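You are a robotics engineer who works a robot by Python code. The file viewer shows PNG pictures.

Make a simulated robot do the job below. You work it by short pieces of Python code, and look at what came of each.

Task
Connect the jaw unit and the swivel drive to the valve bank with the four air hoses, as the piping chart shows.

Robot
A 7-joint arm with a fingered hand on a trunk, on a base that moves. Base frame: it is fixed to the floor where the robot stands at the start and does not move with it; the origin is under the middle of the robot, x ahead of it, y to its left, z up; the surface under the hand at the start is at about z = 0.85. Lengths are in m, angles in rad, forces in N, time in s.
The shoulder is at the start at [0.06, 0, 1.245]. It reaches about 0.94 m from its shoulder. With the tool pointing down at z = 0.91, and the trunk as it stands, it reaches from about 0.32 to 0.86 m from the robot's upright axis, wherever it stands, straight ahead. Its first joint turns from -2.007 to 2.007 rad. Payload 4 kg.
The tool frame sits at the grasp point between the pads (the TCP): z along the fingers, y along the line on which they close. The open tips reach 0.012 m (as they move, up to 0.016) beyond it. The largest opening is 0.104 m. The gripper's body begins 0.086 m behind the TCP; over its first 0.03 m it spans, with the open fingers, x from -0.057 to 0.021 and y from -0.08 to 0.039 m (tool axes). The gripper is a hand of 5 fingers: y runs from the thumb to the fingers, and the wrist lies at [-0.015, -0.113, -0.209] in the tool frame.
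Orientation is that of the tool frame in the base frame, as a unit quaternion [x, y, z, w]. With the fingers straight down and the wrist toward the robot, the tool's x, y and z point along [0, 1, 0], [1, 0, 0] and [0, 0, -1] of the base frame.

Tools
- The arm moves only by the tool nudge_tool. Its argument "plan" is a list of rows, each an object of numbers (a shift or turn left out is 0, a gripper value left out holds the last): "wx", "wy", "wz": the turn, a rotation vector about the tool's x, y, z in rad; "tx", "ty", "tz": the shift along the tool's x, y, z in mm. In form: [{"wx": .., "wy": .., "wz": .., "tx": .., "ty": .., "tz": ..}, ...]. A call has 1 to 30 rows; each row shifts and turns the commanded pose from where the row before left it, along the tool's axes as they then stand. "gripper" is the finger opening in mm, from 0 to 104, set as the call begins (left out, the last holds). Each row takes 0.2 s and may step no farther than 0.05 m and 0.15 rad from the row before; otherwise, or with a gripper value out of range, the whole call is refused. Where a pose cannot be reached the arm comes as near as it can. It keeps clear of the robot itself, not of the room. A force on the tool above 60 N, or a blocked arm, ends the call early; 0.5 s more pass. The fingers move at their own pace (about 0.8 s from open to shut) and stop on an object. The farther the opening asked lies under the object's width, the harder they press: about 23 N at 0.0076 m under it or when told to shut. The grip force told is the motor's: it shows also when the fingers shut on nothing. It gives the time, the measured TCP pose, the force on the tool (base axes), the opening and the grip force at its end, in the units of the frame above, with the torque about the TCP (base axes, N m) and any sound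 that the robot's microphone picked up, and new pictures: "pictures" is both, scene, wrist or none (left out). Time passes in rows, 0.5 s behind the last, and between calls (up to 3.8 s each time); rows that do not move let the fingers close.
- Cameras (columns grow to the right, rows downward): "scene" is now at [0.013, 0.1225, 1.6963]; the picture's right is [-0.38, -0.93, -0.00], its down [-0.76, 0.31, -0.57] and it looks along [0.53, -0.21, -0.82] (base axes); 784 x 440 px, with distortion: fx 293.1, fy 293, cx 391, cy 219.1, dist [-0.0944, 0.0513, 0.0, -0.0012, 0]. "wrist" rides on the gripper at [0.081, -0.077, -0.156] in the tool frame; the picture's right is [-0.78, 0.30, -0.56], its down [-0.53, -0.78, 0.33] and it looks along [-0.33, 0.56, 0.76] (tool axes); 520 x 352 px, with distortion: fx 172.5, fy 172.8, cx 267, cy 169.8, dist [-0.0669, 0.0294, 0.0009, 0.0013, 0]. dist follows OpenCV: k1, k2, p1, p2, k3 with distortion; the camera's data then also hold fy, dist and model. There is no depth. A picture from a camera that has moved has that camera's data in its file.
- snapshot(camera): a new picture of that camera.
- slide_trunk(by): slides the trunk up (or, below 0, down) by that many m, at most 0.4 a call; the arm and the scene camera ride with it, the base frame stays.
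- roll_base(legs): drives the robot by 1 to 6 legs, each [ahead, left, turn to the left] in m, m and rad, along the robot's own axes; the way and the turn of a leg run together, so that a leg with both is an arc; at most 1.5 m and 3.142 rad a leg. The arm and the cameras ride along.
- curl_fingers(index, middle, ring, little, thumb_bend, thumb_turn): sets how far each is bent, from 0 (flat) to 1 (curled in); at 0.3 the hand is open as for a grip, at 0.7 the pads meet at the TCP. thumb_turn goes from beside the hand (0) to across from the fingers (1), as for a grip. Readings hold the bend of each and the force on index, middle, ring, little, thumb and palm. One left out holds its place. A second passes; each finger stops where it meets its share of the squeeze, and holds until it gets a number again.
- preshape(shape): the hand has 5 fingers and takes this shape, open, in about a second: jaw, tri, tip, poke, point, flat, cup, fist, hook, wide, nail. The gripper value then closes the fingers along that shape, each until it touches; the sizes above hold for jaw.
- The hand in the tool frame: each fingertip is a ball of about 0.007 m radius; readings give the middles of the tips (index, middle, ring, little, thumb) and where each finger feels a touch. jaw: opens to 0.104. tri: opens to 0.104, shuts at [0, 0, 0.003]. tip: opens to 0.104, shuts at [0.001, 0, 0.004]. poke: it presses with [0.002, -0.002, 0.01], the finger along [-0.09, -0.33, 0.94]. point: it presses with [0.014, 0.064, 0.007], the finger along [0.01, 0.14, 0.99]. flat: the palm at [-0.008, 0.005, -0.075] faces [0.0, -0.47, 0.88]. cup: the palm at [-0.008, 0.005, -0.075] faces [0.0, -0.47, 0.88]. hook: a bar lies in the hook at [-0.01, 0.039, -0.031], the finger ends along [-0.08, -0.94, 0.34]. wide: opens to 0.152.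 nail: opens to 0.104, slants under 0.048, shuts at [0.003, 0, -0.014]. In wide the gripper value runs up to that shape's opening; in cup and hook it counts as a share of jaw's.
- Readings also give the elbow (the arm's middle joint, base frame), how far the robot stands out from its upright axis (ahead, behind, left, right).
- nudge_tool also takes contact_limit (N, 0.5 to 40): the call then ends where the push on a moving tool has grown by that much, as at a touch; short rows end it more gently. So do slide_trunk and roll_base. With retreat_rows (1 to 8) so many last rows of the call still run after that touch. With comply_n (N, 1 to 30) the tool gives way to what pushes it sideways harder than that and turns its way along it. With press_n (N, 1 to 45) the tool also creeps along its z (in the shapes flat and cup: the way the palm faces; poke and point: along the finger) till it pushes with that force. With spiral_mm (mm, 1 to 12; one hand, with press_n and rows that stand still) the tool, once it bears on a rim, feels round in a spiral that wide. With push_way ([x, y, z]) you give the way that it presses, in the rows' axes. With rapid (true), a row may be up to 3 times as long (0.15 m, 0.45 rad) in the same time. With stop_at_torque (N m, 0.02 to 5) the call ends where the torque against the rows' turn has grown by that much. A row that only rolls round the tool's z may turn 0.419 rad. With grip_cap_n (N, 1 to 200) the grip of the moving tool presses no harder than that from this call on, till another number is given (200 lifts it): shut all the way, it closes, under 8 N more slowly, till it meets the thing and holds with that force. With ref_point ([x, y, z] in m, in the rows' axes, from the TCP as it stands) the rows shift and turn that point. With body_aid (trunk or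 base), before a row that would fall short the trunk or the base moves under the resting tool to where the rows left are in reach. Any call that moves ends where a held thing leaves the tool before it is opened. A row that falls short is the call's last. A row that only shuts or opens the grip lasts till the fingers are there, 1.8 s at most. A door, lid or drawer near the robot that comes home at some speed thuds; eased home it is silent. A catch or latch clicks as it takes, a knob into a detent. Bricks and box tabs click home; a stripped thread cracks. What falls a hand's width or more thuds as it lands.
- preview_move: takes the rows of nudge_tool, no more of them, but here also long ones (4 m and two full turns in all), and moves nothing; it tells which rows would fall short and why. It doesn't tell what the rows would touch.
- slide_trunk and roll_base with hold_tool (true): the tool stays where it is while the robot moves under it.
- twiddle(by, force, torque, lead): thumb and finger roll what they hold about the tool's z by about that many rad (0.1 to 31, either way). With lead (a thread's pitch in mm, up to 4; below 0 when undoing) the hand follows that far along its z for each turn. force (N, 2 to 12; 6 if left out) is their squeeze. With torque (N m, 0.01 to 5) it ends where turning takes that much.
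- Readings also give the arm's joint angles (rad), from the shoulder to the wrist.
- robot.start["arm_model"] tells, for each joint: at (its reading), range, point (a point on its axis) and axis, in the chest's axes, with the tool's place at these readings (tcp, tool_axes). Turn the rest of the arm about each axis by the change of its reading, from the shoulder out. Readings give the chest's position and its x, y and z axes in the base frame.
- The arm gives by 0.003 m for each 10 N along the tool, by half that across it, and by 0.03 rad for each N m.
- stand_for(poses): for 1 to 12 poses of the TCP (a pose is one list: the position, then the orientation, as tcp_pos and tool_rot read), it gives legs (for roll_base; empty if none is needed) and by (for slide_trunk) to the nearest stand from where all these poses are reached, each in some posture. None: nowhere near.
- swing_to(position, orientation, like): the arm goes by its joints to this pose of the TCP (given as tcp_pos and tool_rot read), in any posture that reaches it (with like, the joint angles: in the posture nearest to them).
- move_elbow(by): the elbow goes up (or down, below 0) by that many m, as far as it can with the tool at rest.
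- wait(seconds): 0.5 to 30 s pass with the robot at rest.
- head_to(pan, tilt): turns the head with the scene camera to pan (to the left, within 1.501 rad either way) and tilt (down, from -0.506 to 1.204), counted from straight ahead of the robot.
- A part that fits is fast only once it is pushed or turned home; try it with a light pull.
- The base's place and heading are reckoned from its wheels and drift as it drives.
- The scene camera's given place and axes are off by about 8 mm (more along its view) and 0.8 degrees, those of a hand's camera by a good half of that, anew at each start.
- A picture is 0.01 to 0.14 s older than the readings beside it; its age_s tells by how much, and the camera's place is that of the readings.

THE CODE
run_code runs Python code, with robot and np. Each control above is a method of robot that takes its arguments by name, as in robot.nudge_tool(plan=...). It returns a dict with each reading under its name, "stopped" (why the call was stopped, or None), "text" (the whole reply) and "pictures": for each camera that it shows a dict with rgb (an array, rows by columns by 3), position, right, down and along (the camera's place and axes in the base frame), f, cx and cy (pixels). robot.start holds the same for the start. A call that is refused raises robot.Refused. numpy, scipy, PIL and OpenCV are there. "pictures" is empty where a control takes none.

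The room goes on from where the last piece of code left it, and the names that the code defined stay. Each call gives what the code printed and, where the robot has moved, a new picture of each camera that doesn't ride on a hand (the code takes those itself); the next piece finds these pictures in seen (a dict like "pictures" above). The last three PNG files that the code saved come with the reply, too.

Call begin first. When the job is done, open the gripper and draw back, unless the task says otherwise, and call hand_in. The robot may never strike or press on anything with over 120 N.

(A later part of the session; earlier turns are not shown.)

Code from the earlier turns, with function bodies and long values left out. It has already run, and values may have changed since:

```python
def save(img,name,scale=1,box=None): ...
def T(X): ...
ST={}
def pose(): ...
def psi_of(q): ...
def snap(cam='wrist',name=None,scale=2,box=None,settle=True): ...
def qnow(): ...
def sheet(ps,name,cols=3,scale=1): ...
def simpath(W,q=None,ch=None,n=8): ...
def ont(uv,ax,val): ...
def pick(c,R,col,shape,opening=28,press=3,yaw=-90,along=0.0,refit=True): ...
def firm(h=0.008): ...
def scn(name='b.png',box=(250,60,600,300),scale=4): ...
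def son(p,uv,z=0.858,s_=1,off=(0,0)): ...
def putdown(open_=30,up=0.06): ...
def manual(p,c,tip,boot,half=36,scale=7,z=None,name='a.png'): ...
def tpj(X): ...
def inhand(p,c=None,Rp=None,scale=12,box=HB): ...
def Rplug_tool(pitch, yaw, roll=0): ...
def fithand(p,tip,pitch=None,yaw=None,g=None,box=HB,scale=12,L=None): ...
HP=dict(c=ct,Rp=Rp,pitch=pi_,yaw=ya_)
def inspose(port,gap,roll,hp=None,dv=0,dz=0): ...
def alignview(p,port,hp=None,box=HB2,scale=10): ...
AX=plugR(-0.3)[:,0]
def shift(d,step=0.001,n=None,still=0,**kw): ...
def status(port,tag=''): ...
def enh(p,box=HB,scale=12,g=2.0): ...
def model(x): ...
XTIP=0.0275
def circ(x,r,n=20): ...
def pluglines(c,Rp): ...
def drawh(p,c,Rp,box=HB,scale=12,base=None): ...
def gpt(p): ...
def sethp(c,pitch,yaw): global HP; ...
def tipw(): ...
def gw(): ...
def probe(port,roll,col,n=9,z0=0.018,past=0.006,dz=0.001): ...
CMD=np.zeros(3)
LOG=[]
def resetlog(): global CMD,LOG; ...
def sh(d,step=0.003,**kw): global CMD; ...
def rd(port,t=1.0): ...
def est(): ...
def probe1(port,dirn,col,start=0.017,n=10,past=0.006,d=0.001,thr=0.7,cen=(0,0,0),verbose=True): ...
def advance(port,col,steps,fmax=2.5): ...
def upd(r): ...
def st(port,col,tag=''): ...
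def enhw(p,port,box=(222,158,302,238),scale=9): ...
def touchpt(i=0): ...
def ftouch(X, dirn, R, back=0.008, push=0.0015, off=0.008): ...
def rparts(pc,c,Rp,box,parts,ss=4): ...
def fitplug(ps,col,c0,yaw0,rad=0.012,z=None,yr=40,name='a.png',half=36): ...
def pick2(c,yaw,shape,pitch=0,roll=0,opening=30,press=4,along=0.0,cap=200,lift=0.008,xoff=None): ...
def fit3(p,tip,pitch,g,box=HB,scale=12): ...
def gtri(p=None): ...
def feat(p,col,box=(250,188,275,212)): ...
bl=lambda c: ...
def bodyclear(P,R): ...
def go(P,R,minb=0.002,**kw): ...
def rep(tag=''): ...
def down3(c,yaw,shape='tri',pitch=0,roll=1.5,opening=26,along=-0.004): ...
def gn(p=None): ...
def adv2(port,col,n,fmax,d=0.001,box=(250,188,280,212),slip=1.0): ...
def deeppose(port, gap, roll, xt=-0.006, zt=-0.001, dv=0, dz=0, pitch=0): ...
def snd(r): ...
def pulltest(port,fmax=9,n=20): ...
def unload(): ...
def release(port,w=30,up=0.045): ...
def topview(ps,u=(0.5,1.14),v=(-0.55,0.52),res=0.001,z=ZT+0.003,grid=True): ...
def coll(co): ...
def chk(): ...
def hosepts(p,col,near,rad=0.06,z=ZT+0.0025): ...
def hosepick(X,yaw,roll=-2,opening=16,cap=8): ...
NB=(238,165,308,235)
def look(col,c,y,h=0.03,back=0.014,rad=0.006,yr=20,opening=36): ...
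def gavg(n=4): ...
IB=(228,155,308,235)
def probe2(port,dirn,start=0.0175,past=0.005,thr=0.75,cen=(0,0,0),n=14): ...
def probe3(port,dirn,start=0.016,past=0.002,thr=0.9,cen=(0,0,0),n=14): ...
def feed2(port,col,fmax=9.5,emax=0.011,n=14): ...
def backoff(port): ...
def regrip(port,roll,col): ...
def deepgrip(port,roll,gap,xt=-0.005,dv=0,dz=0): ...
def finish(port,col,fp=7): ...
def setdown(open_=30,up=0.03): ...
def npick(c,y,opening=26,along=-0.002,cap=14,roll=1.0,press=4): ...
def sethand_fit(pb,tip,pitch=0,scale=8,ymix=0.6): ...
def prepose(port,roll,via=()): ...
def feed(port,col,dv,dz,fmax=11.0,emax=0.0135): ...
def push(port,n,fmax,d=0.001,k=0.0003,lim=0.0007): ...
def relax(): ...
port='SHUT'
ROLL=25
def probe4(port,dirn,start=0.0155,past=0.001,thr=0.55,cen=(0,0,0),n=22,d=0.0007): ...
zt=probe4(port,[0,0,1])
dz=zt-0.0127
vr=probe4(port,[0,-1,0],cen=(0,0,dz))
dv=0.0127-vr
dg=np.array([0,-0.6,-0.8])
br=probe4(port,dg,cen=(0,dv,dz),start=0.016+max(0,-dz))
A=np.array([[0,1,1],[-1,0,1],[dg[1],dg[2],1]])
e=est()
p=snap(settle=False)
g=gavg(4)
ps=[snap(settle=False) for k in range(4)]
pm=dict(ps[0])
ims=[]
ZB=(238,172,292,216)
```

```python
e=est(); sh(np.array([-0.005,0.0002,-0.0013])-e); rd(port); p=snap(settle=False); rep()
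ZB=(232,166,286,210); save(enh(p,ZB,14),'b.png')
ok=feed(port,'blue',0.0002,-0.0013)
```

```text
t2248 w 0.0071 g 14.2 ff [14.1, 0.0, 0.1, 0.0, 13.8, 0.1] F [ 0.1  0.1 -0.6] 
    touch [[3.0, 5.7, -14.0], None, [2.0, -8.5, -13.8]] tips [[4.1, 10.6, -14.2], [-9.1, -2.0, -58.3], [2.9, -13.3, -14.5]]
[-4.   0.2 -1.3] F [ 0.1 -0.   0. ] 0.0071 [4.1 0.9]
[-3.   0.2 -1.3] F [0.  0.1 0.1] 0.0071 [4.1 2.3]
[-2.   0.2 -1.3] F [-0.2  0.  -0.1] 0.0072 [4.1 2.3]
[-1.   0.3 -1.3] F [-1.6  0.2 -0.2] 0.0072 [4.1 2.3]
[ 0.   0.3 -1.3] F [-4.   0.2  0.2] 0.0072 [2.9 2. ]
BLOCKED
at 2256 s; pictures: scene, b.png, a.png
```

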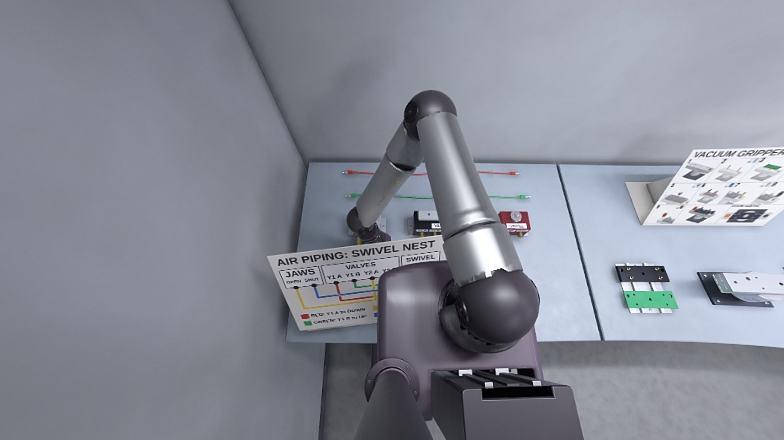

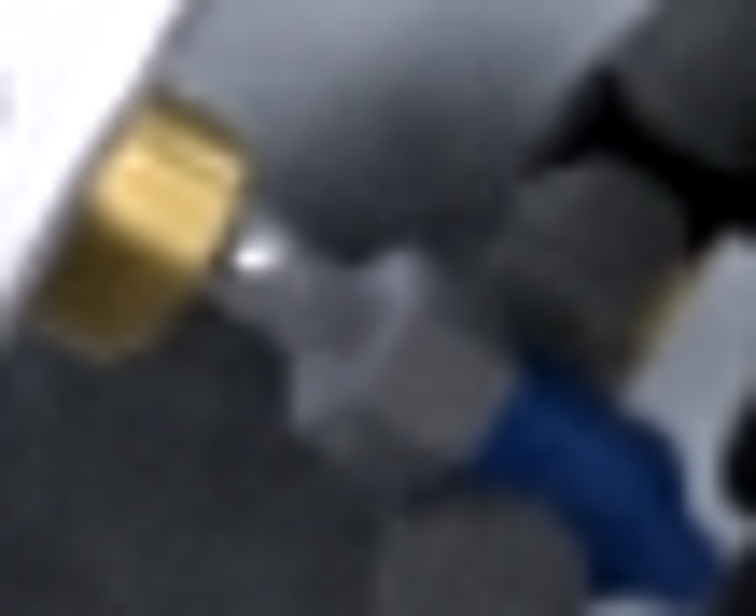

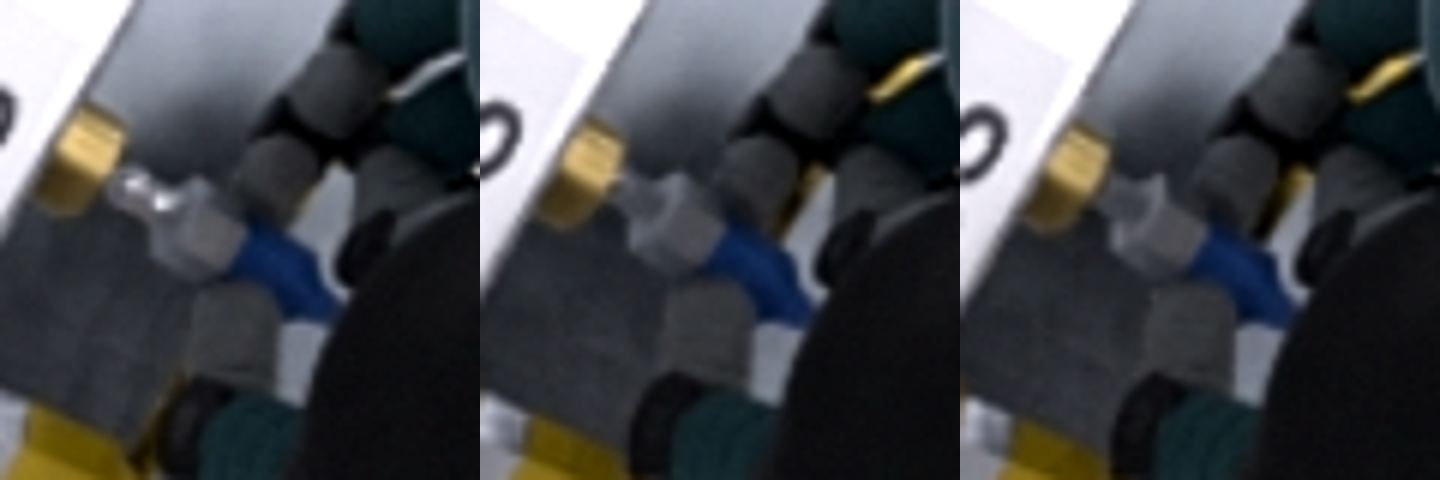

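```python
def tap(port,dv,dz,u0=-0.004,umax=0.001,thr=1.1,d=0.0007):
    e=est(); sh([min(0,u0-e[0]),0,0]); e=est(); sh(np.array([u0,dv,dz])-e); F=rd(port,1.0); off=est()[0]-CMD[0]; rec=[]
    while off+CMD[0]<umax:
        sh(AX*d); F=rd(port,1.2); rec.append((off+CMD[0],F))
        if -F[0]>thr: break
    print('dv %.1f dz %.1f:'%(dv*1e3,dz*1e3),' '.join('%.1f:%.1f'%(a*1e3,-b[0]) for a,b in rec),'lat',F[1:].round(1),np.array(ST['r']['fingertips'])[[0,4],0])
    return off+CMD[0]+F[0]/2000
for dz_ in (-0.003,-0.0048,-0.0066,0.0006,0.0024):
    dpt=tap(port,0.0003,dz_)
    if dpt>-0.0002: break
p=snap(settle=False); save(enh(p,ZB,14),'b.png')
```

```text
dv 0.3 dz -3.0: -3.3:0.4 -2.6:0.1 -1.9:0.8 -1.2:2.5 lat [-0.4 -0.1] [0.0037 0.0021]
dv 0.3 dz -4.8: -3.3:0.1 -2.6:0.0 -1.9:-0.2 -1.2:2.1 lat [0.2 0. ] [0.0037 0.0021]
dv 0.3 dz -6.6: -3.3:-0.0 -2.6:-0.1 -1.9:-0.1 -1.2:0.6 -0.5:2.5 lat [-0.1 -0.6] [0.0037 0.0021]
dv 0.3 dz 0.6: -3.3:0.0 -2.6:-0.1 -1.9:0.2 -1.2:0.1 -0.5:2.4 lat [0.2 0.1] [0.0037 0.0017]
dv 0.3 dz 2.4: -3.3:-0.4 -2.6:-0.2 -1.9:-0.1 -1.2:0.7 -0.5:2.8 lat [ 0.4 -0.5] [0.0037 0.0017]
at 2306 s; pictures: scene, b.png
```

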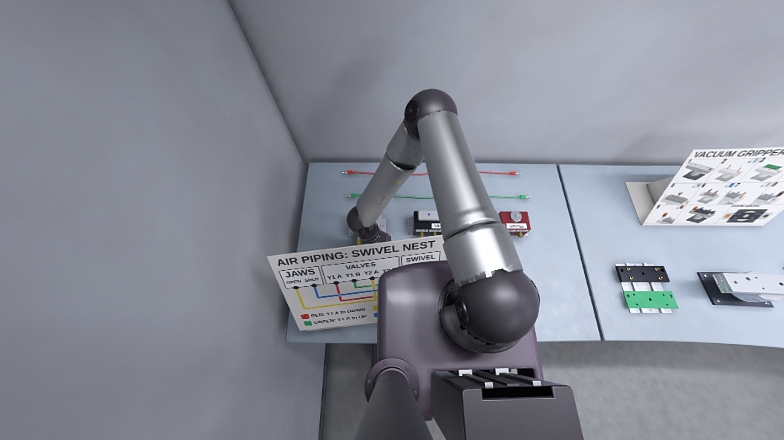

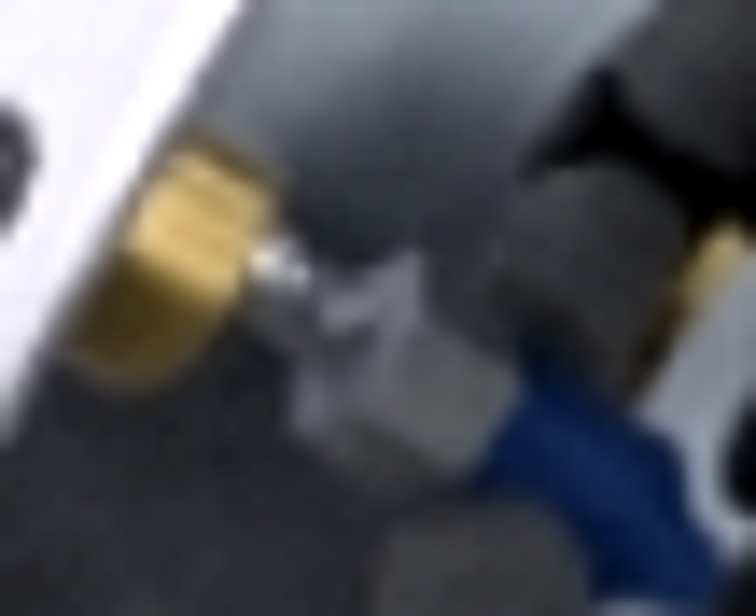

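```python
for dv_,dz_ in ((0.0024,-0.0015),(0.0024,-0.0035),(0.0024,0.0005),(0.0024,-0.0055)):
    dpt=tap(port,dv_,dz_)
    if dpt>-0.0002: break
p=snap(settle=False); save(enh(p,ZB,14),'b.png')
```

```text
dv 2.4 dz -1.5: -3.3:-0.2 -2.6:-0.2 -1.9:-0.0 -1.2:-0.1 -0.5:2.0 lat [ 0.1 -0.2] [0.0037 0.0017]
dv 2.4 dz -3.5: -3.3:-0.2 -2.6:-0.0 -1.9:0.2 -1.2:-0.0 -0.5:1.0 0.2:2.4 lat [-0.1 -0. ] [0.0046 0.0009]
dv 2.4 dz 0.5: -3.3:-0.3 -2.6:0.1 -1.9:0.4 -1.2:2.2 lat [0.  0.1] [0.0046 0.0029]
dv 2.4 dz -5.5: -3.3:0.0 -2.6:0.1 -1.9:-0.2 -1.2:1.4 lat [-0.1 -0.3] [0.0046 0.0027]
at 2347 s; pictures: scene, b.png
```

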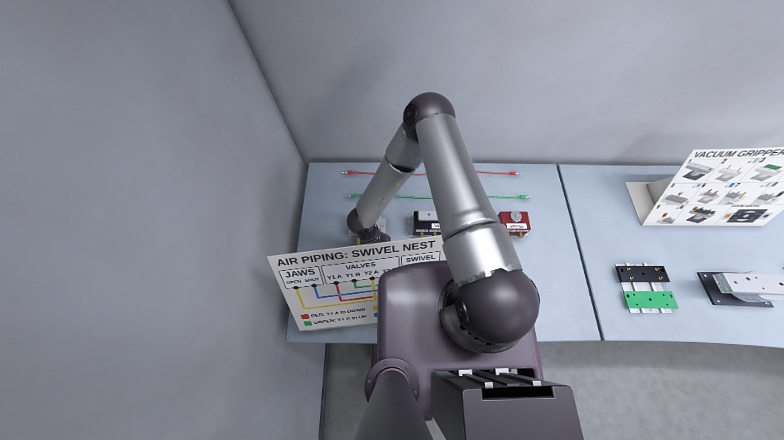

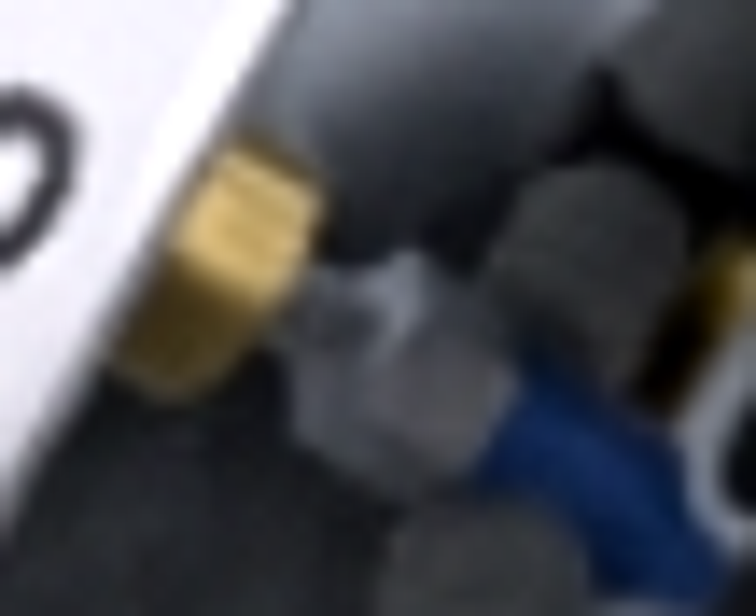

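```python
def search(port,dv,dz,rmax=0.004,pitch=0.0013,step=0.001,f=1.3,sink=0.0014):
    e=est(); sh([min(0,-0.004-e[0]),0,0]); e=est(); sh(np.array([-0.004,dv,dz])-e); F=rd(port,1.0); off=est()-CMD; us=[]
    for k in range(12):
        sh(AX*0.0005); F=rd(port,1.0)
        if -F[0]>0.8: break
    else: print('free'); return True
    th=0; cur=np.zeros(2); s=''
    while True:
        ueq=off[0]+CMD[0]+F[0]/2300; us.append(ueq); s+=' (%.1f,%.1f)%.1f'%((dv+cur[0])*1e3,(dz+cur[1])*1e3,ueq*1e3)
        if len(us)>3 and ueq>np.median(us)+sink: print(s,'SUNK'); return True
        if -F[0]<0.6: sh(AX*0.0005); F=rd(port,1.0); continue
        r_=pitch*th/(2*np.pi); th+=min(1.6,step/max(r_,1e-4)); r_=pitch*th/(2*np.pi)
        if r_>rmax: print(s,'none'); return False
        nxt=r_*np.array([np.cos(th),np.sin(th)]); du=np.clip((f+F[0])/3000,-0.0004,0.0004)
        sh(np.r_[du,nxt-cur]); cur=nxt; F=rd(port,1.0)
ok=search(port,0.0024,-0.0025); rep(); print(est())
p=snap(settle=False); save(enh(p,ZB,14),'b.png')
```

```text
(2.4,-2.5)-1.9 (2.4,-2.2)-2.1 (1.7,-2.5)-2.0 (2.4,-3.5)-2.0 (3.4,-3.1)-2.0 (3.7,-2.1)-1.7 (3.2,-1.2)-2.1 (2.2,-0.9)-2.0 (1.2,-1.2)-3.0 (0.6,-2.0)-2.9 (0.5,-3.0)-2.9 (0.9,-3.9)-2.4 (0.9,-3.9)-2.0 (0.9,-3.9)-1.3 (0.9,-3.9)-1.7 (1.6,-4.6)-1.5 (2.6,-4.8)-0.9 (2.6,-4.8)-1.4 (3.6,-4.5)-1.3 (4.4,-3.9)-1.4 (4.9,-3.0)-1.3 (5.0,-2.0)-2.1 (4.7,-1.0)-1.8 (4.1,-0.3)-1.6 (3.2,0.3)-1.0 (3.2,0.3)-1.5 (2.2,0.4)-1.5 (1.2,0.3)-2.3 (0.3,-0.2)-2.0 (-0.4,-1.0)-2.6 (-0.8,-1.9)-2.1 (-0.9,-2.9)-1.8 (-0.9,-2.9)-1.2 (-0.9,-2.9)-1.6 (-0.6,-3.9)-1.4 (-0.1,-4.8)-1.9 (0.6,-5.5)-2.5 (1.5,-5.9)-2.2 (2.5,-6.1)-1.7 (2.5,-6.1)-1.1 (2.5,-6.1)-1.3 (3.5,-6.0)-1.9 (4.4,-5.6)-1.8 (5.2,-5.0)-1.6 (5.8,-4.2)-1.2 (5.8,-4.2)-1.4 (6.2,-3.2)-1.9 (6.3,-2.2)-1.8 (6.2,-1.2)-1.5 none
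 t2427 w 0.007 g 14.3 ff [13.4, 0.0, 0.1, 0.0, 13.1, 0.0] F [-0.7  0.2 -0.2] 
    touch [[3.2, 5.5, -14.2], None, [1.8, -8.7, -13.9]] tips [[4.1, 10.0, -14.7], [-9.1, -2.0, -58.3], [1.1, -12.9, -14.8]]
[-0.001   0.0061 -0.002 ]
at 2427 s; pictures: scene, b.png
```

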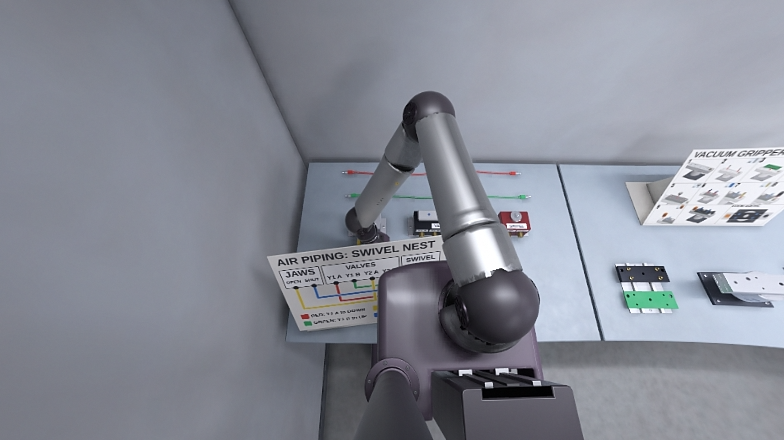

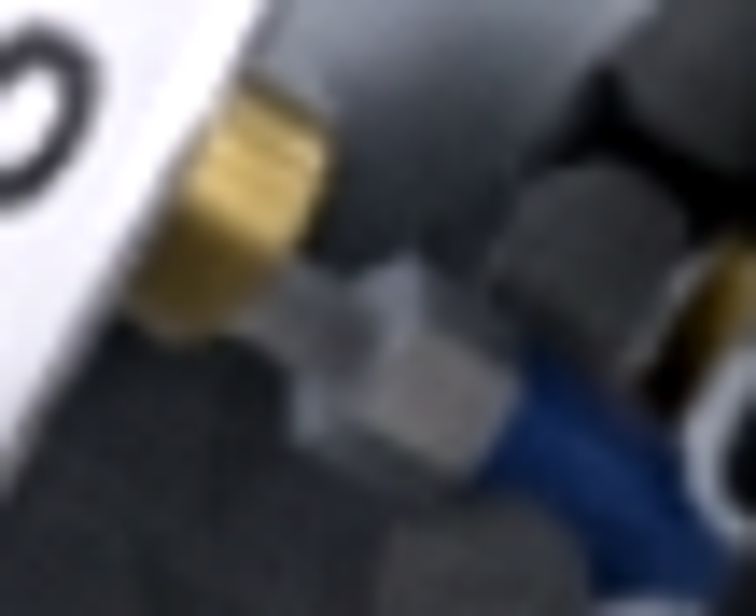

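```python
import inspect, types
names=[n for n,v in globals().items() if isinstance(v,types.FunctionType) and v.__module__ in ('__main__',None,'builtins') or (isinstance(v,types.FunctionType) and v.__globals__ is globals())]
print(HP, XTIP, NB, IB, ZB)
p=snap('wrist','w.png',2); s=snap('scene','s.png',2)
```

```text
{'c': array([ 0.0044, -0.0019, -0.0145]), 'Rp': array([[ 0.998 , -0.0523, -0.0349],
       [-0.0523, -0.9986, -0.    ],
       [-0.0349,  0.0018, -0.9994]]), 'pitch': 2, 'yaw': -3} 0.0275 (238, 165, 308, 235) (228, 155, 308, 235) (232, 166, 286, 210)
at 2428 s; pictures: scene, w.png, s.png
```

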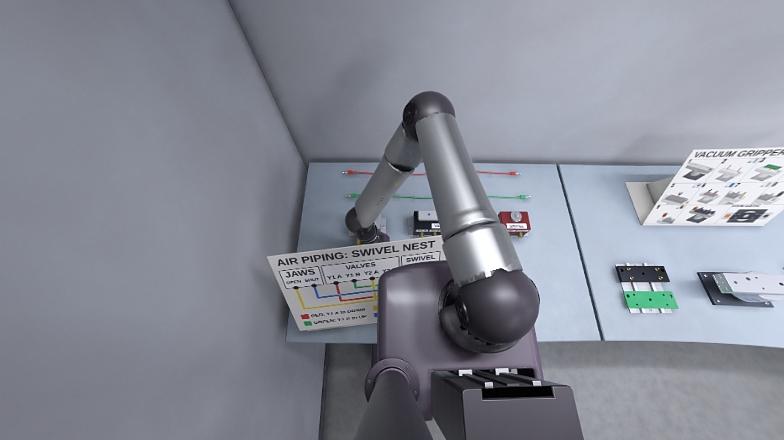

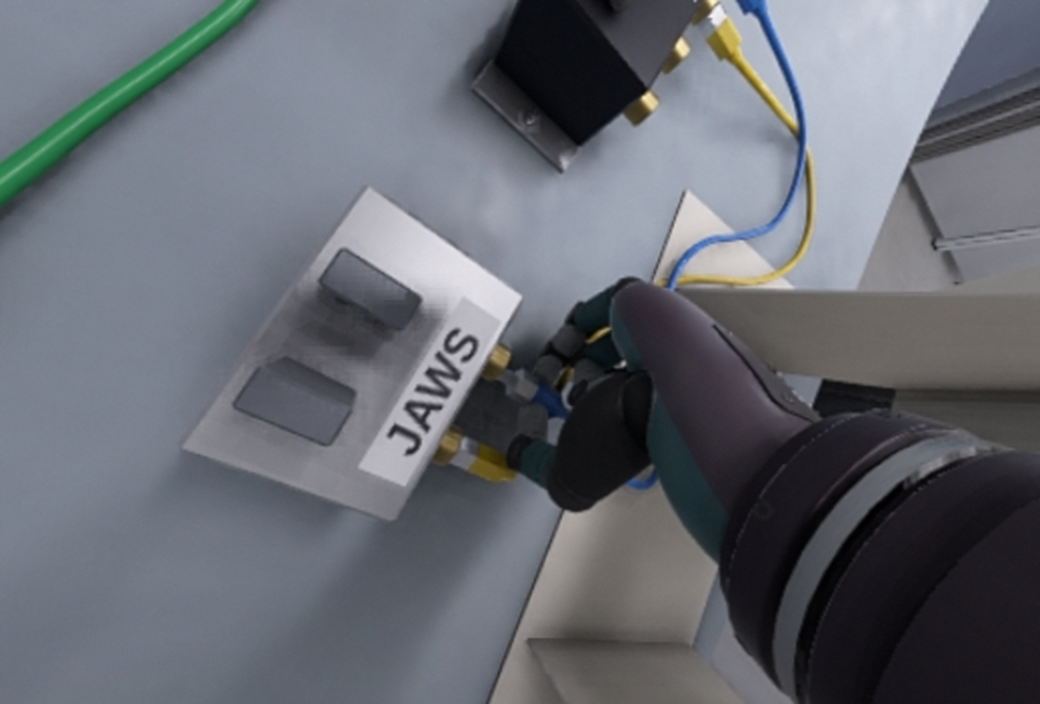

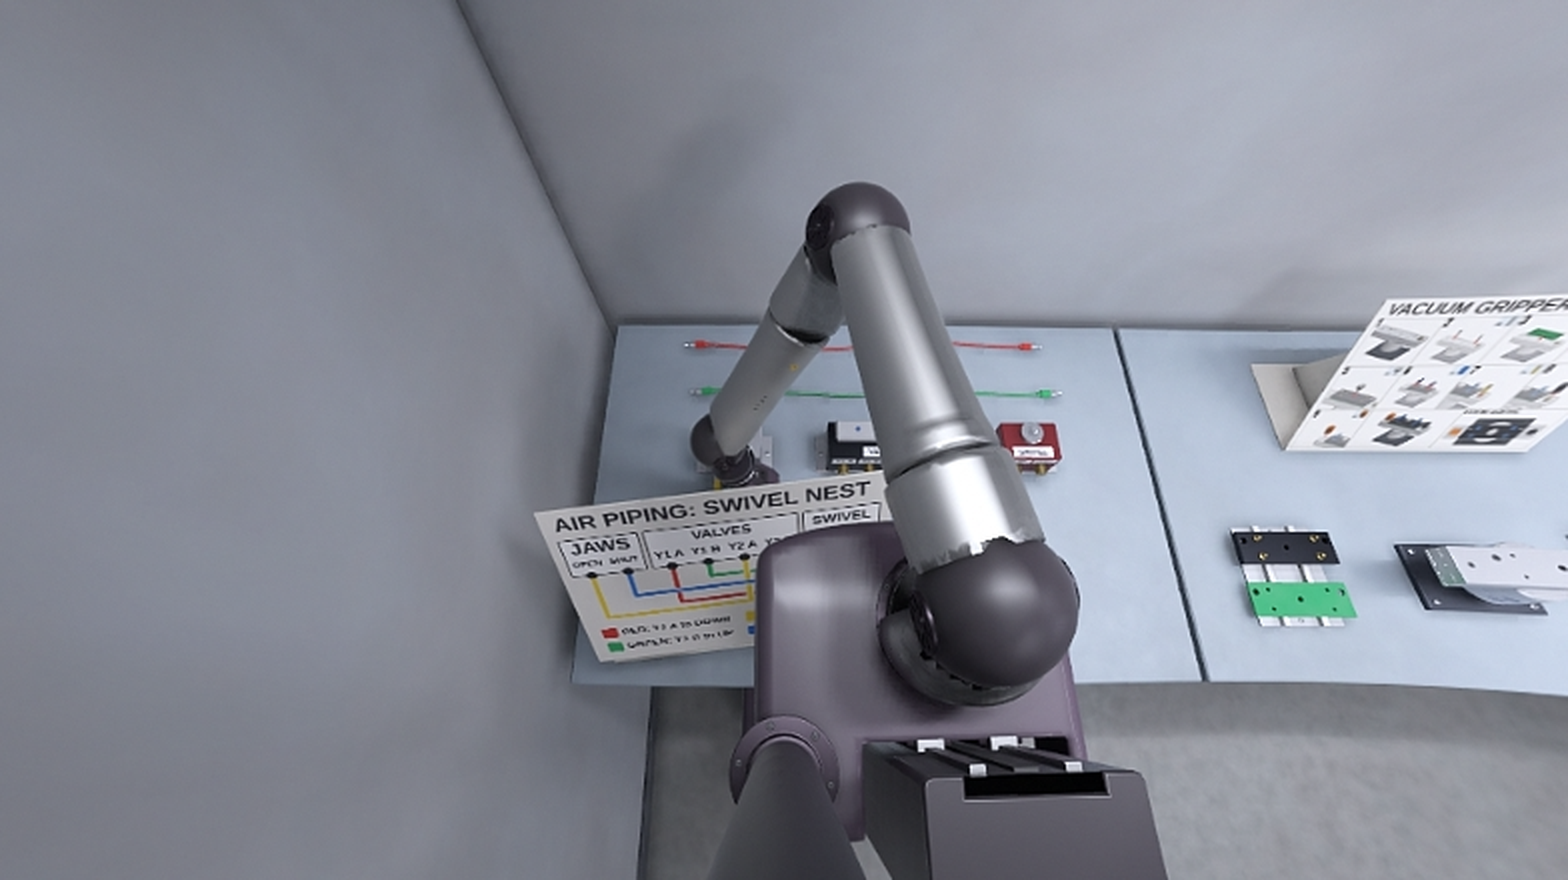

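```python
print(est()); rep()
e=est(); sh([-0.008,0,0]); sh([0,0.002-est()[1],0]); F=rd(port,1.5); print(est(),F)
ps=[snap() for k in range(4)]
pm=dict(ps[-1]); pm['rgb']=np.mean([q_['rgb'] for q_ in ps],0).astype(np.uint8)
sheet([enh(pm,IB,10),enhw(pm,port,IB,10),drawh(pm,HP['c'],HP['Rp'],IB,10)],'a.png',3); rep()
```

```text
[-0.001   0.0061 -0.002 ]
 t2428 w 0.007 g 14.1 ff [13.3, 0.1, 0.1, 0.1, 13.2, 0.0] F [-0.3  0.2 -0.3] 
    touch [[2.7, 5.9, -14.6], None, [2.2, -8.1, -13.6]] tips [[4.1, 10.0, -14.7], [-9.1, -2.0, -58.3], [1.1, -12.9, -14.8]]
[-0.009  0.002 -0.002] [ 0.0718  0.376  -0.25  ]
 t2434 w 0.007 g 14.1 ff [13.4, 0.0, 0.0, 0.1, 13.2, 0.0] F [-0.1 -0.2 -0.4] 
    touch [[3.2, 6.4, -13.5], None, [3.0, -7.4, -14.0]] tips [[4.1, 10.0, -14.7], [-9.1, -2.0, -58.3], [1.1, -12.9, -14.8]]
at 2434 s; pictures: scene
```

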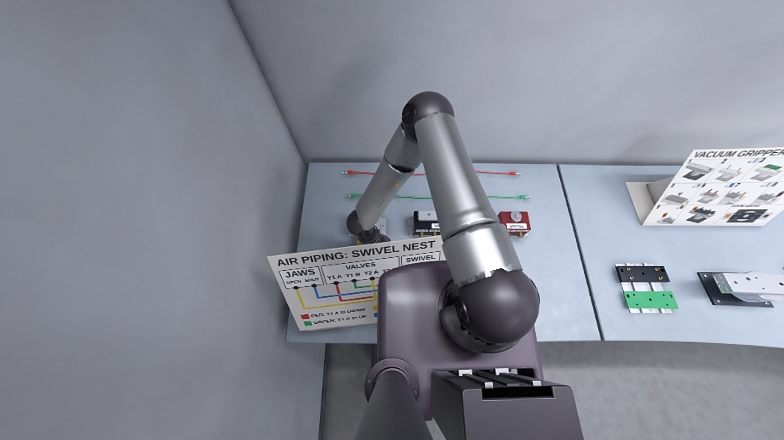

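```python
import os; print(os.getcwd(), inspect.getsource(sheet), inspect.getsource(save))
sheet([enh(pm,IB,8),enhw(pm,port,IB,8),drawh(pm,HP['c'],HP['Rp'],IB,8)],'a.png',3)
print(os.listdir('.'))
```

```text
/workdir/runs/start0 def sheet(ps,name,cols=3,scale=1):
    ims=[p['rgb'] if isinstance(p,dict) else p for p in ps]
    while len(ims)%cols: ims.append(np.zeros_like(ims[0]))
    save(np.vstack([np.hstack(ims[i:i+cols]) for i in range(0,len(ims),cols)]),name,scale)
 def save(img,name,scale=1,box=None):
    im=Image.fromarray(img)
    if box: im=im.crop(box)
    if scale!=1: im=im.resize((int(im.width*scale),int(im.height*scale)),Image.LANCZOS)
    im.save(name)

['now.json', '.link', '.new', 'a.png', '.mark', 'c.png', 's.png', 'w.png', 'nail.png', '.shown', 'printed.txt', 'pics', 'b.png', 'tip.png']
at 2434 s; pictures: a.png
```

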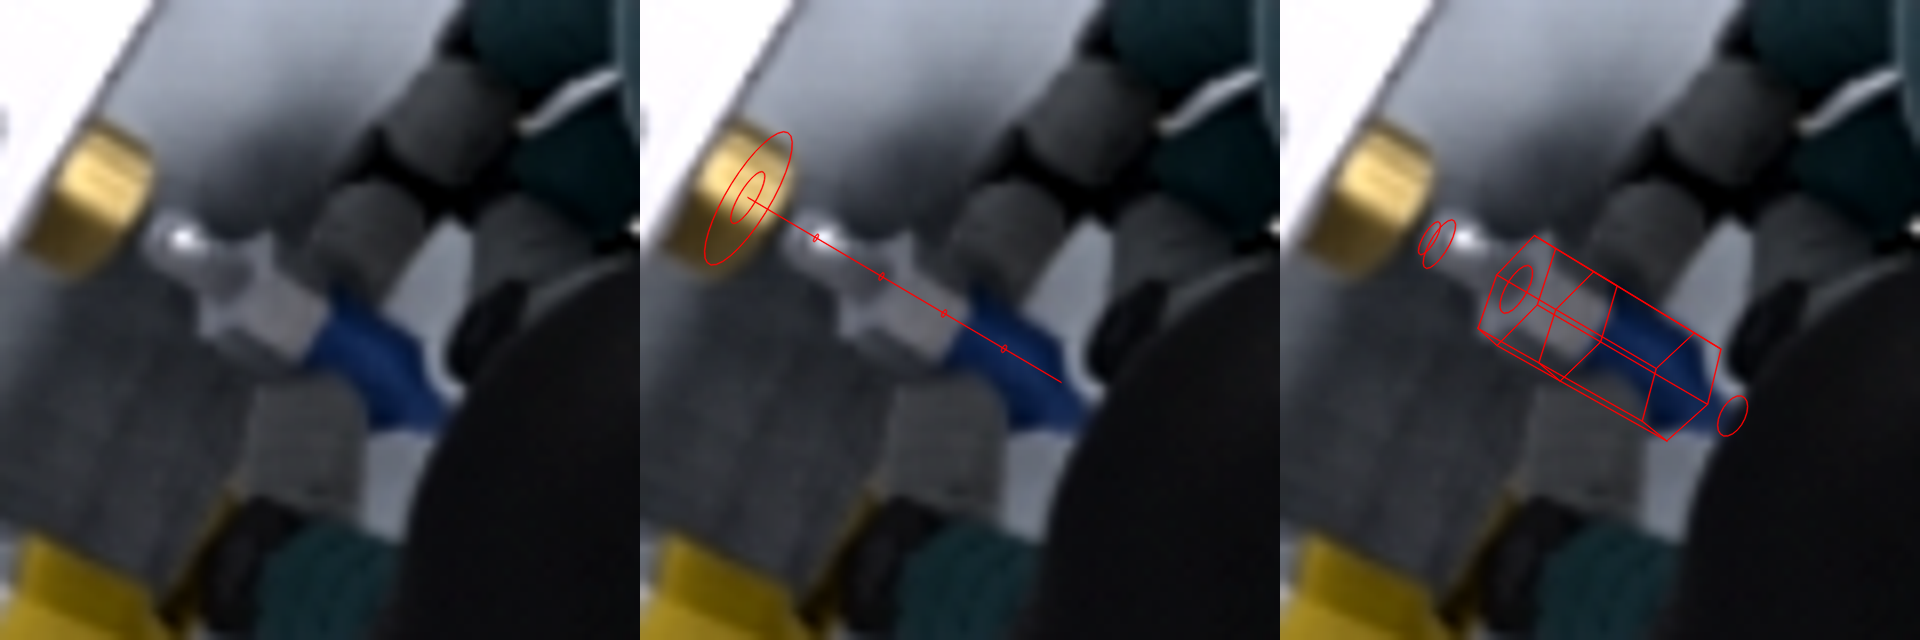

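```python
ct=probe4(port,[0,0,1],start=0.0145,past=0.0015,cen=(0,0.002,0),n=22); print('top',ct); rep()
```

```text
14.4:-0.12 13.7:0.20 13.0:0.30 12.3:0.87
top 0.014142533511805347
 t2463 w 0.0075 g 13.7 ff [13.4, 0.0, 0.1, 0.0, 13.4, 0.1] F [ 0.3 -0.1  0. ] 
    touch [[3.4, 6.4, -14.0], None, [1.7, -8.1, -14.3]] tips [[4.1, 10.0, -14.7], [-9.1, -2.0, -58.3], [1.7, -12.9, -14.6]]
at 2463 s; pictures: scene
```

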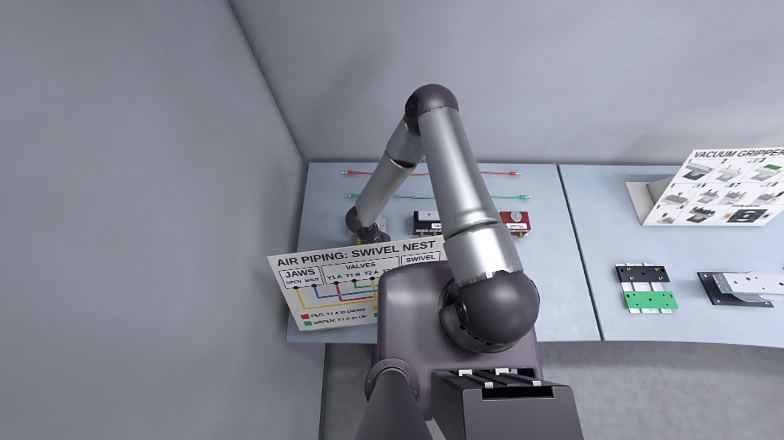

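```python
cr=probe4(port,[0,-1,0],start=0.0135,past=0.0015,cen=(0,0,0.001),n=22); print('right',cr); rep()
print(est())
```

```text
13.4:0.15 12.7:0.23 12.0:-0.10 11.3:0.22 10.6:0.18 9.9:1.29
right 0.011792429986773864
 t2495 w 0.0074 g 14.1 ff [13.3, 0.0, 0.0, 0.0, 13.3, 0.0] F [-0.2  0.  -0.8] 
    touch [[2.6, 6.4, -14.3], None, [1.8, -7.6, -15.2]] tips [[4.1, 10.0, -14.7], [-9.1, -2.0, -58.3], [2.2, -12.6, -14.2]]
[-0.009  -0.0139  0.0009]
at 2495 s; pictures: scene
```

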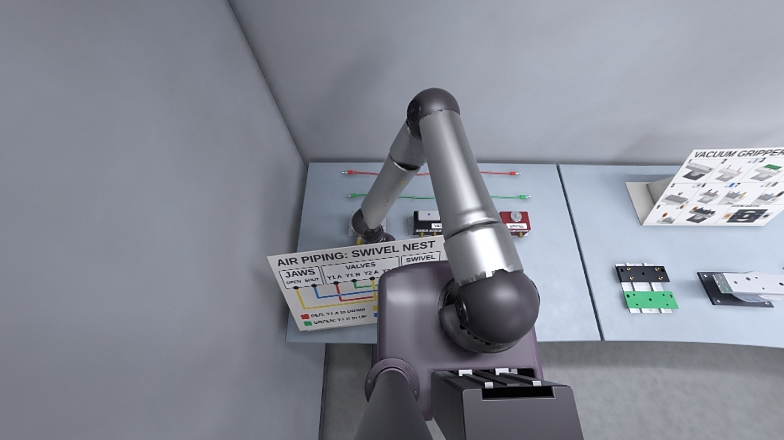

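```python
cb=probe4(port,[0,0,-1],start=0.015,past=0.0015,cen=(0,0.002,0),n=22,d=0.0005); print('bottom',cb); rep()
print(est())
```

```text
15.1:0.09 14.6:0.13 14.1:0.11 13.6:0.19 13.1:0.23 12.6:0.24 12.1:0.28 11.6:0.42 11.1:0.95
bottom 0.013054182935618469
 t2548 w 0.0072 g 14.2 ff [12.8, 0.0, 0.0, 0.1, 12.7, 0.0] F [-0.2  0.5 -0.2] 
    touch [[3.3, 5.4, -14.5], None, [1.5, -8.2, -14.3]] tips [[3.8, 9.5, -13.2], [-9.1, -2.0, -58.3], [2.2, -13.2, -14.7]]
[-0.009   0.0021 -0.0151]
at 2548 s; pictures: scene
```

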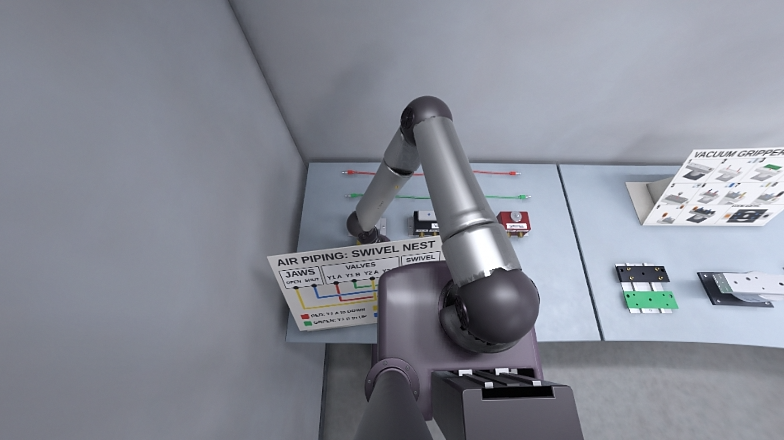

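```python
sh([0,0,0.0007-est()[2]]); rd(port,1); ok=feed(port,'blue',0.0018,0.0007); print(ok); rep()
```

```text
[-4.   1.8  0.7] F [0.  0.5 0.2] 0.0072 [3.8 3.6]
[-3.   1.8  0.7] F [-1.6 -1.9 -2. ] 0.0068 [6.8 3.6]
[-2.   1.3  0.2] F [-2.9 -1.7 -2.6] 0.0068 [8.  4.5]
ODD
False
 t2556 w 0.0068 g 14.4 ff [16.1, 0.1, 0.1, 0.1, 13.3, 0.0] F [-2.9 -1.7 -2.6] 
    touch [[8.6, 5.8, -13.4], None, [3.9, -7.6, -14.8]] tips [[8.0, 10.2, -13.0], [-9.1, -2.0, -58.3], [4.5, -12.9, -15.2]]
at 2556 s; pictures: scene, a.png
```

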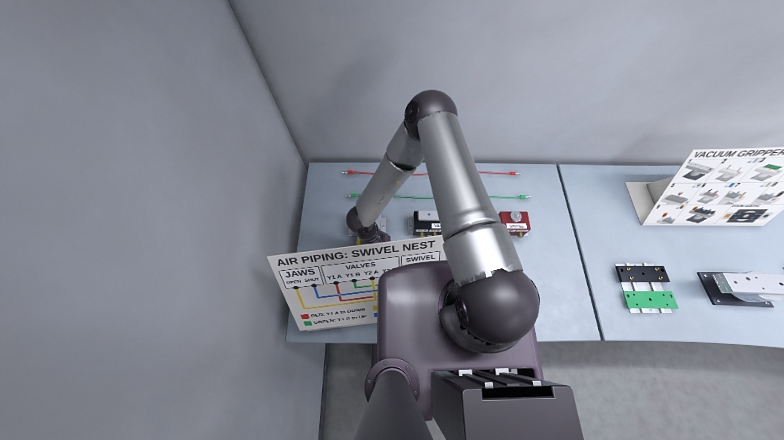

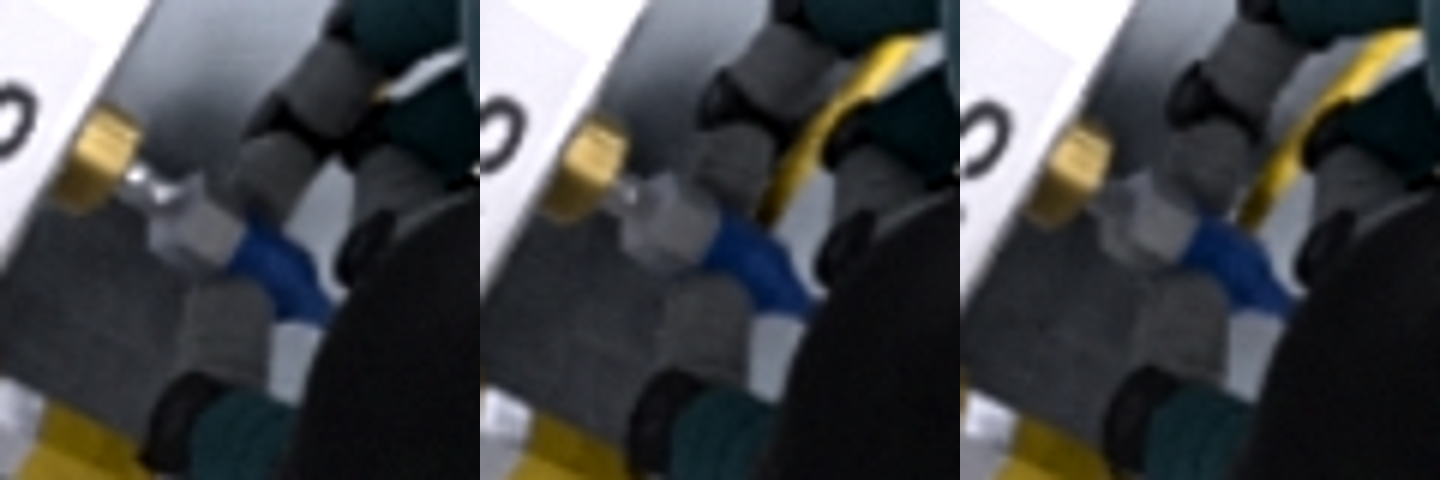

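```python
def feed3(port,n=10,fmax=11.0,d=0.001,k=0.0005,lim=0.0007):
    F=T(ST['r']['mean force']); out=[snap(settle=False)]
    for i in range(n):
        lat=np.clip(np.where(np.abs(F)>0.7,F,0)*k,-lim,lim)*[0,1,1]
        dd=d if np.linalg.norm(F[1:])<2.0 else 0
        r=sh(AX*dd+lat,step=0.002); snd(r); F=rd(port,0.8); out.append(snap(settle=False)); f=np.array(ST['r']['fingertips'])*1000; e=est()
        print((e*1000).round(1),'F',F.round(1),ST['r']['gripper_width'],f[[0,4],0].round(1),f[[0,4],2].round(1))
        if np.linalg.norm(F[1:])>4.5 or ST['r']['gripper_width']<0.004 or abs(f[0,0]-f[4,0])>6.5: print('ODD'); break
        if -F[0]>fmax: break
    sheet([enh(q_,IB,6) for q_ in (out[0],out[len(out)//2],out[-1])],'a.png',3)
feed3(port,n=5,fmax=7)
```

```text
[-1.9  0.6 -0.5] F [-2.7 -0.9 -1.9] 0.0068 [9.4 4.5] [-13.7 -15.2]
[-1.9  0.2 -1.2] F [-0.8  2.6  1.2] 0.0072 [4.2 3.9] [-13.6 -13.6]
[-1.9  0.9 -0.6] F [0.  2.2 0.7] 0.0073 [4.2 4. ] [-13.6 -15. ]
[-1.9  1.6 -0.6] F [0.5 1.9 0.8] 0.0073 [4.2 4. ] [-13.6 -15. ]
[-1.9  2.3 -0.2] F [0.1 0.7 0.2] 0.0073 [4.2 4. ] [-13.6 -15. ]
at 2563 s; pictures: scene, a.png
```

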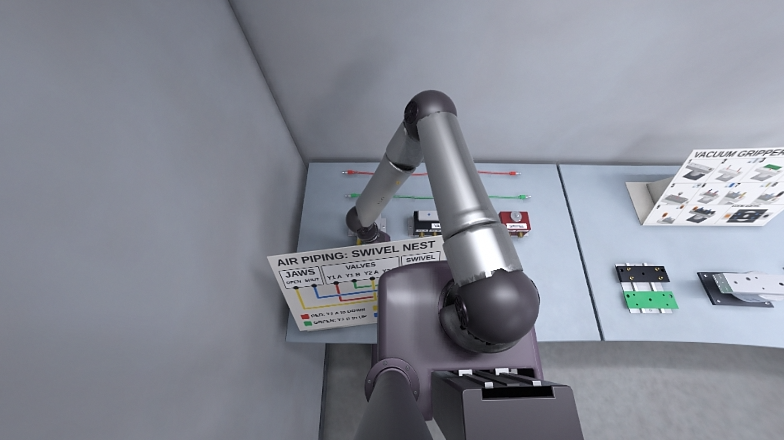

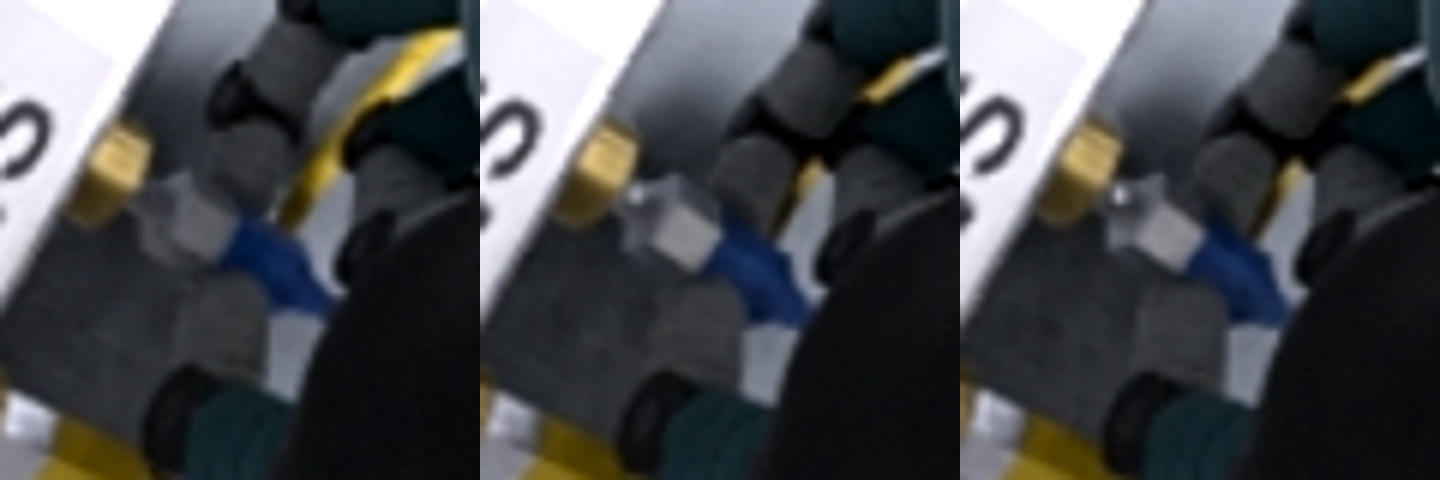

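```python
feed3(port,n=16,fmax=10.5); rep()
```

```text
[-0.9  2.3 -0.2] F [-1.7  0.2  0.1] 0.0073 [4.4 3.7] [-13.3 -14.7]
[ 0.1  2.3 -0.2] F [-2.9 -0.1 -0.2] 0.0074 [4.4 1.4] [-13.3 -15.5]
[ 1.1  2.3 -0.2] F [-2.9  0.2  0.1] 0.0074 [4.4 1.4] [-13.3 -15.5]
[ 2.1  2.3 -0.2] F [-4.3  0.1 -0.2] 0.0075 [4.4 2.6] [-13.3 -16. ]
[ 3.1  2.3 -0.3] F [-6.  -0.9 -0.8] 0.0075 [5.8 3.5] [-12.7 -14.4]
[ 4.1  1.9 -0.7] F [-7.1 -1.  -0.4] 0.0075 [8.9 3.9] [-13.1 -15.5]
[ 5.1  1.4 -0.7] F [-5.   1.3  0.7] 0.0072 [3.6 3.9] [-13.8 -15.2]
[ 6.1  2.  -0.3] F [-7.2  0.2  0.6] 0.0069 [4.1 3.9] [-13.  -15.2]
[ 7.1  2.  -0.3] F [-8.6  0.3  0.4] 0.0069 [4.1 3.9] [-13.  -15.2]
[ 8.1  2.  -0.3] F [-9.6  0.4  0.4] 0.0068 [4.1 3.9] [-13.  -15.2]
[ 9.1  2.  -0.3] F [-9.6  0.5  0.8] 0.0068 [4.1 3.9] [-13.  -15.2]
[10.1  2.   0.1] F [-10.6  -0.3   0.4] 0.0069 [5.8 3.9] [-13.  -15.2]
 t2578 w 0.0069 g 13.7 ff [13.0, 0.0, 0.0, 0.0, 12.0, 0.0] F [-10.6  -0.3   0.4] 
    touch [[6.2, 5.8, -14.3], None, [2.3, -7.5, -13.8]] tips [[5.8, 9.9, -13.0], [-9.1, -2.0, -58.3], [3.9, -12.8, -15.2]]
at 2578 s; pictures: scene, a.png
```

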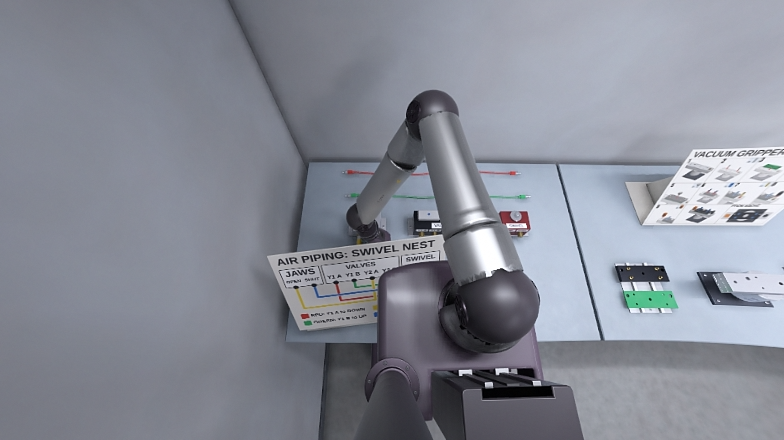

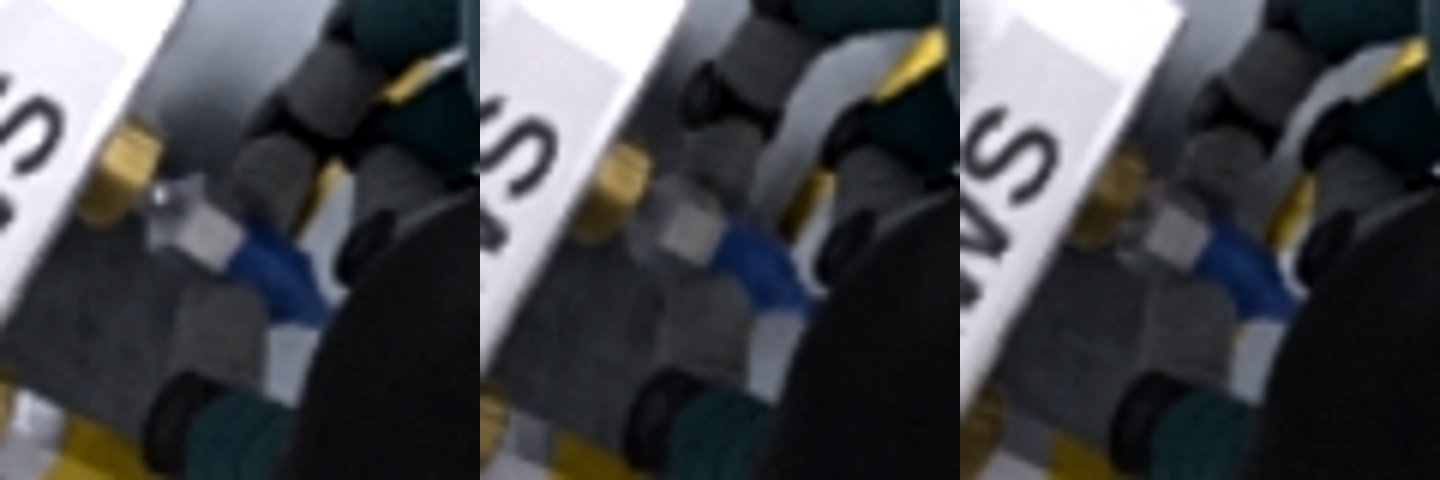

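```python
backoff(port)
P0,R0=pose(); P1,R1=deeppose(port,0.005,ROLL); P2,R2=deeppose(port,0.006,ROLL,xt=-0.0115,dz=-0.001)
simpath([(P0+R0@[-0.004,0,-0.05],R0),(P1+R1@[0,0,-0.032],R1),(P2,R2),(P2+[0.02,0,0],R2)]); print(ROLL,np.degrees(psi_of(qnow())))
```

```text
unloaded [1.  0.5 0.2]
[0.7551 0.2027 0.9191] clear 0.054 chest 0.113 margin 0.80 |q6|min 0.71 [-0.14  1.42  0.54  1.86  1.6  -0.71  0.3 ] psi 39 (23, 23)
[0.758  0.2035 0.9144] clear 0.048 chest 0.121 margin 0.79 |q6|min 0.71 [-0.18  1.42  0.51  1.86  1.51 -0.71  0.4 ] psi 37 (23, 23)
[0.7515 0.217  0.8844] clear 0.049 chest 0.116 margin 0.80 |q6|min 0.70 [-0.23  1.51  0.5   1.79  1.48 -0.7   0.43] psi 39 (21, 23)
[0.7715 0.217  0.8844] clear 0.054 chest 0.116 margin 0.87 |q6|min 0.70 [-0.2   1.51  0.51  1.74  1.53 -0.71  0.34] psi 38 (21, 23)
25 40.92486511645515
at 2582 s; pictures: scene
```

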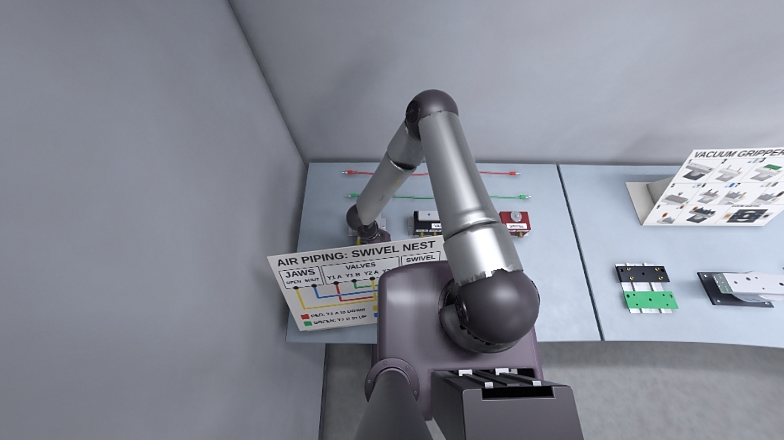

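```python
pa=regrip(port,ROLL,'blue'); rep()
```

```text
P [0.7541 0.2036 0.9179] err 0.0007 0.000 q [-0.14  1.42  0.54  1.85  1.6  -0.72  0.31] psi 39 clr 0.054 F [-0.8 -1.3  0.1] g 0.1 0.0283  []
P [0.7591 0.2045 0.9145] err 0.0016 0.004 q [-0.18  1.42  0.51  1.86  1.51 -0.71  0.39] psi 37 clr 0.047 F [-0.6  0.2  0. ] g 0.1 0.0276  []
 t2591 w 0.0276 g 0.0 ff [0.0, 0.1, 0.0, 0.0, 0.1, 0.0] F [-0.2 -0.1  0.1] 
    touch [None, None, None] tips [[7.9, 22.3, 4.7], [-9.0, 22.2, 4.1], [0.1, -22.7, 3.0]]
at 2591 s; pictures: scene, w.png, a.png
```

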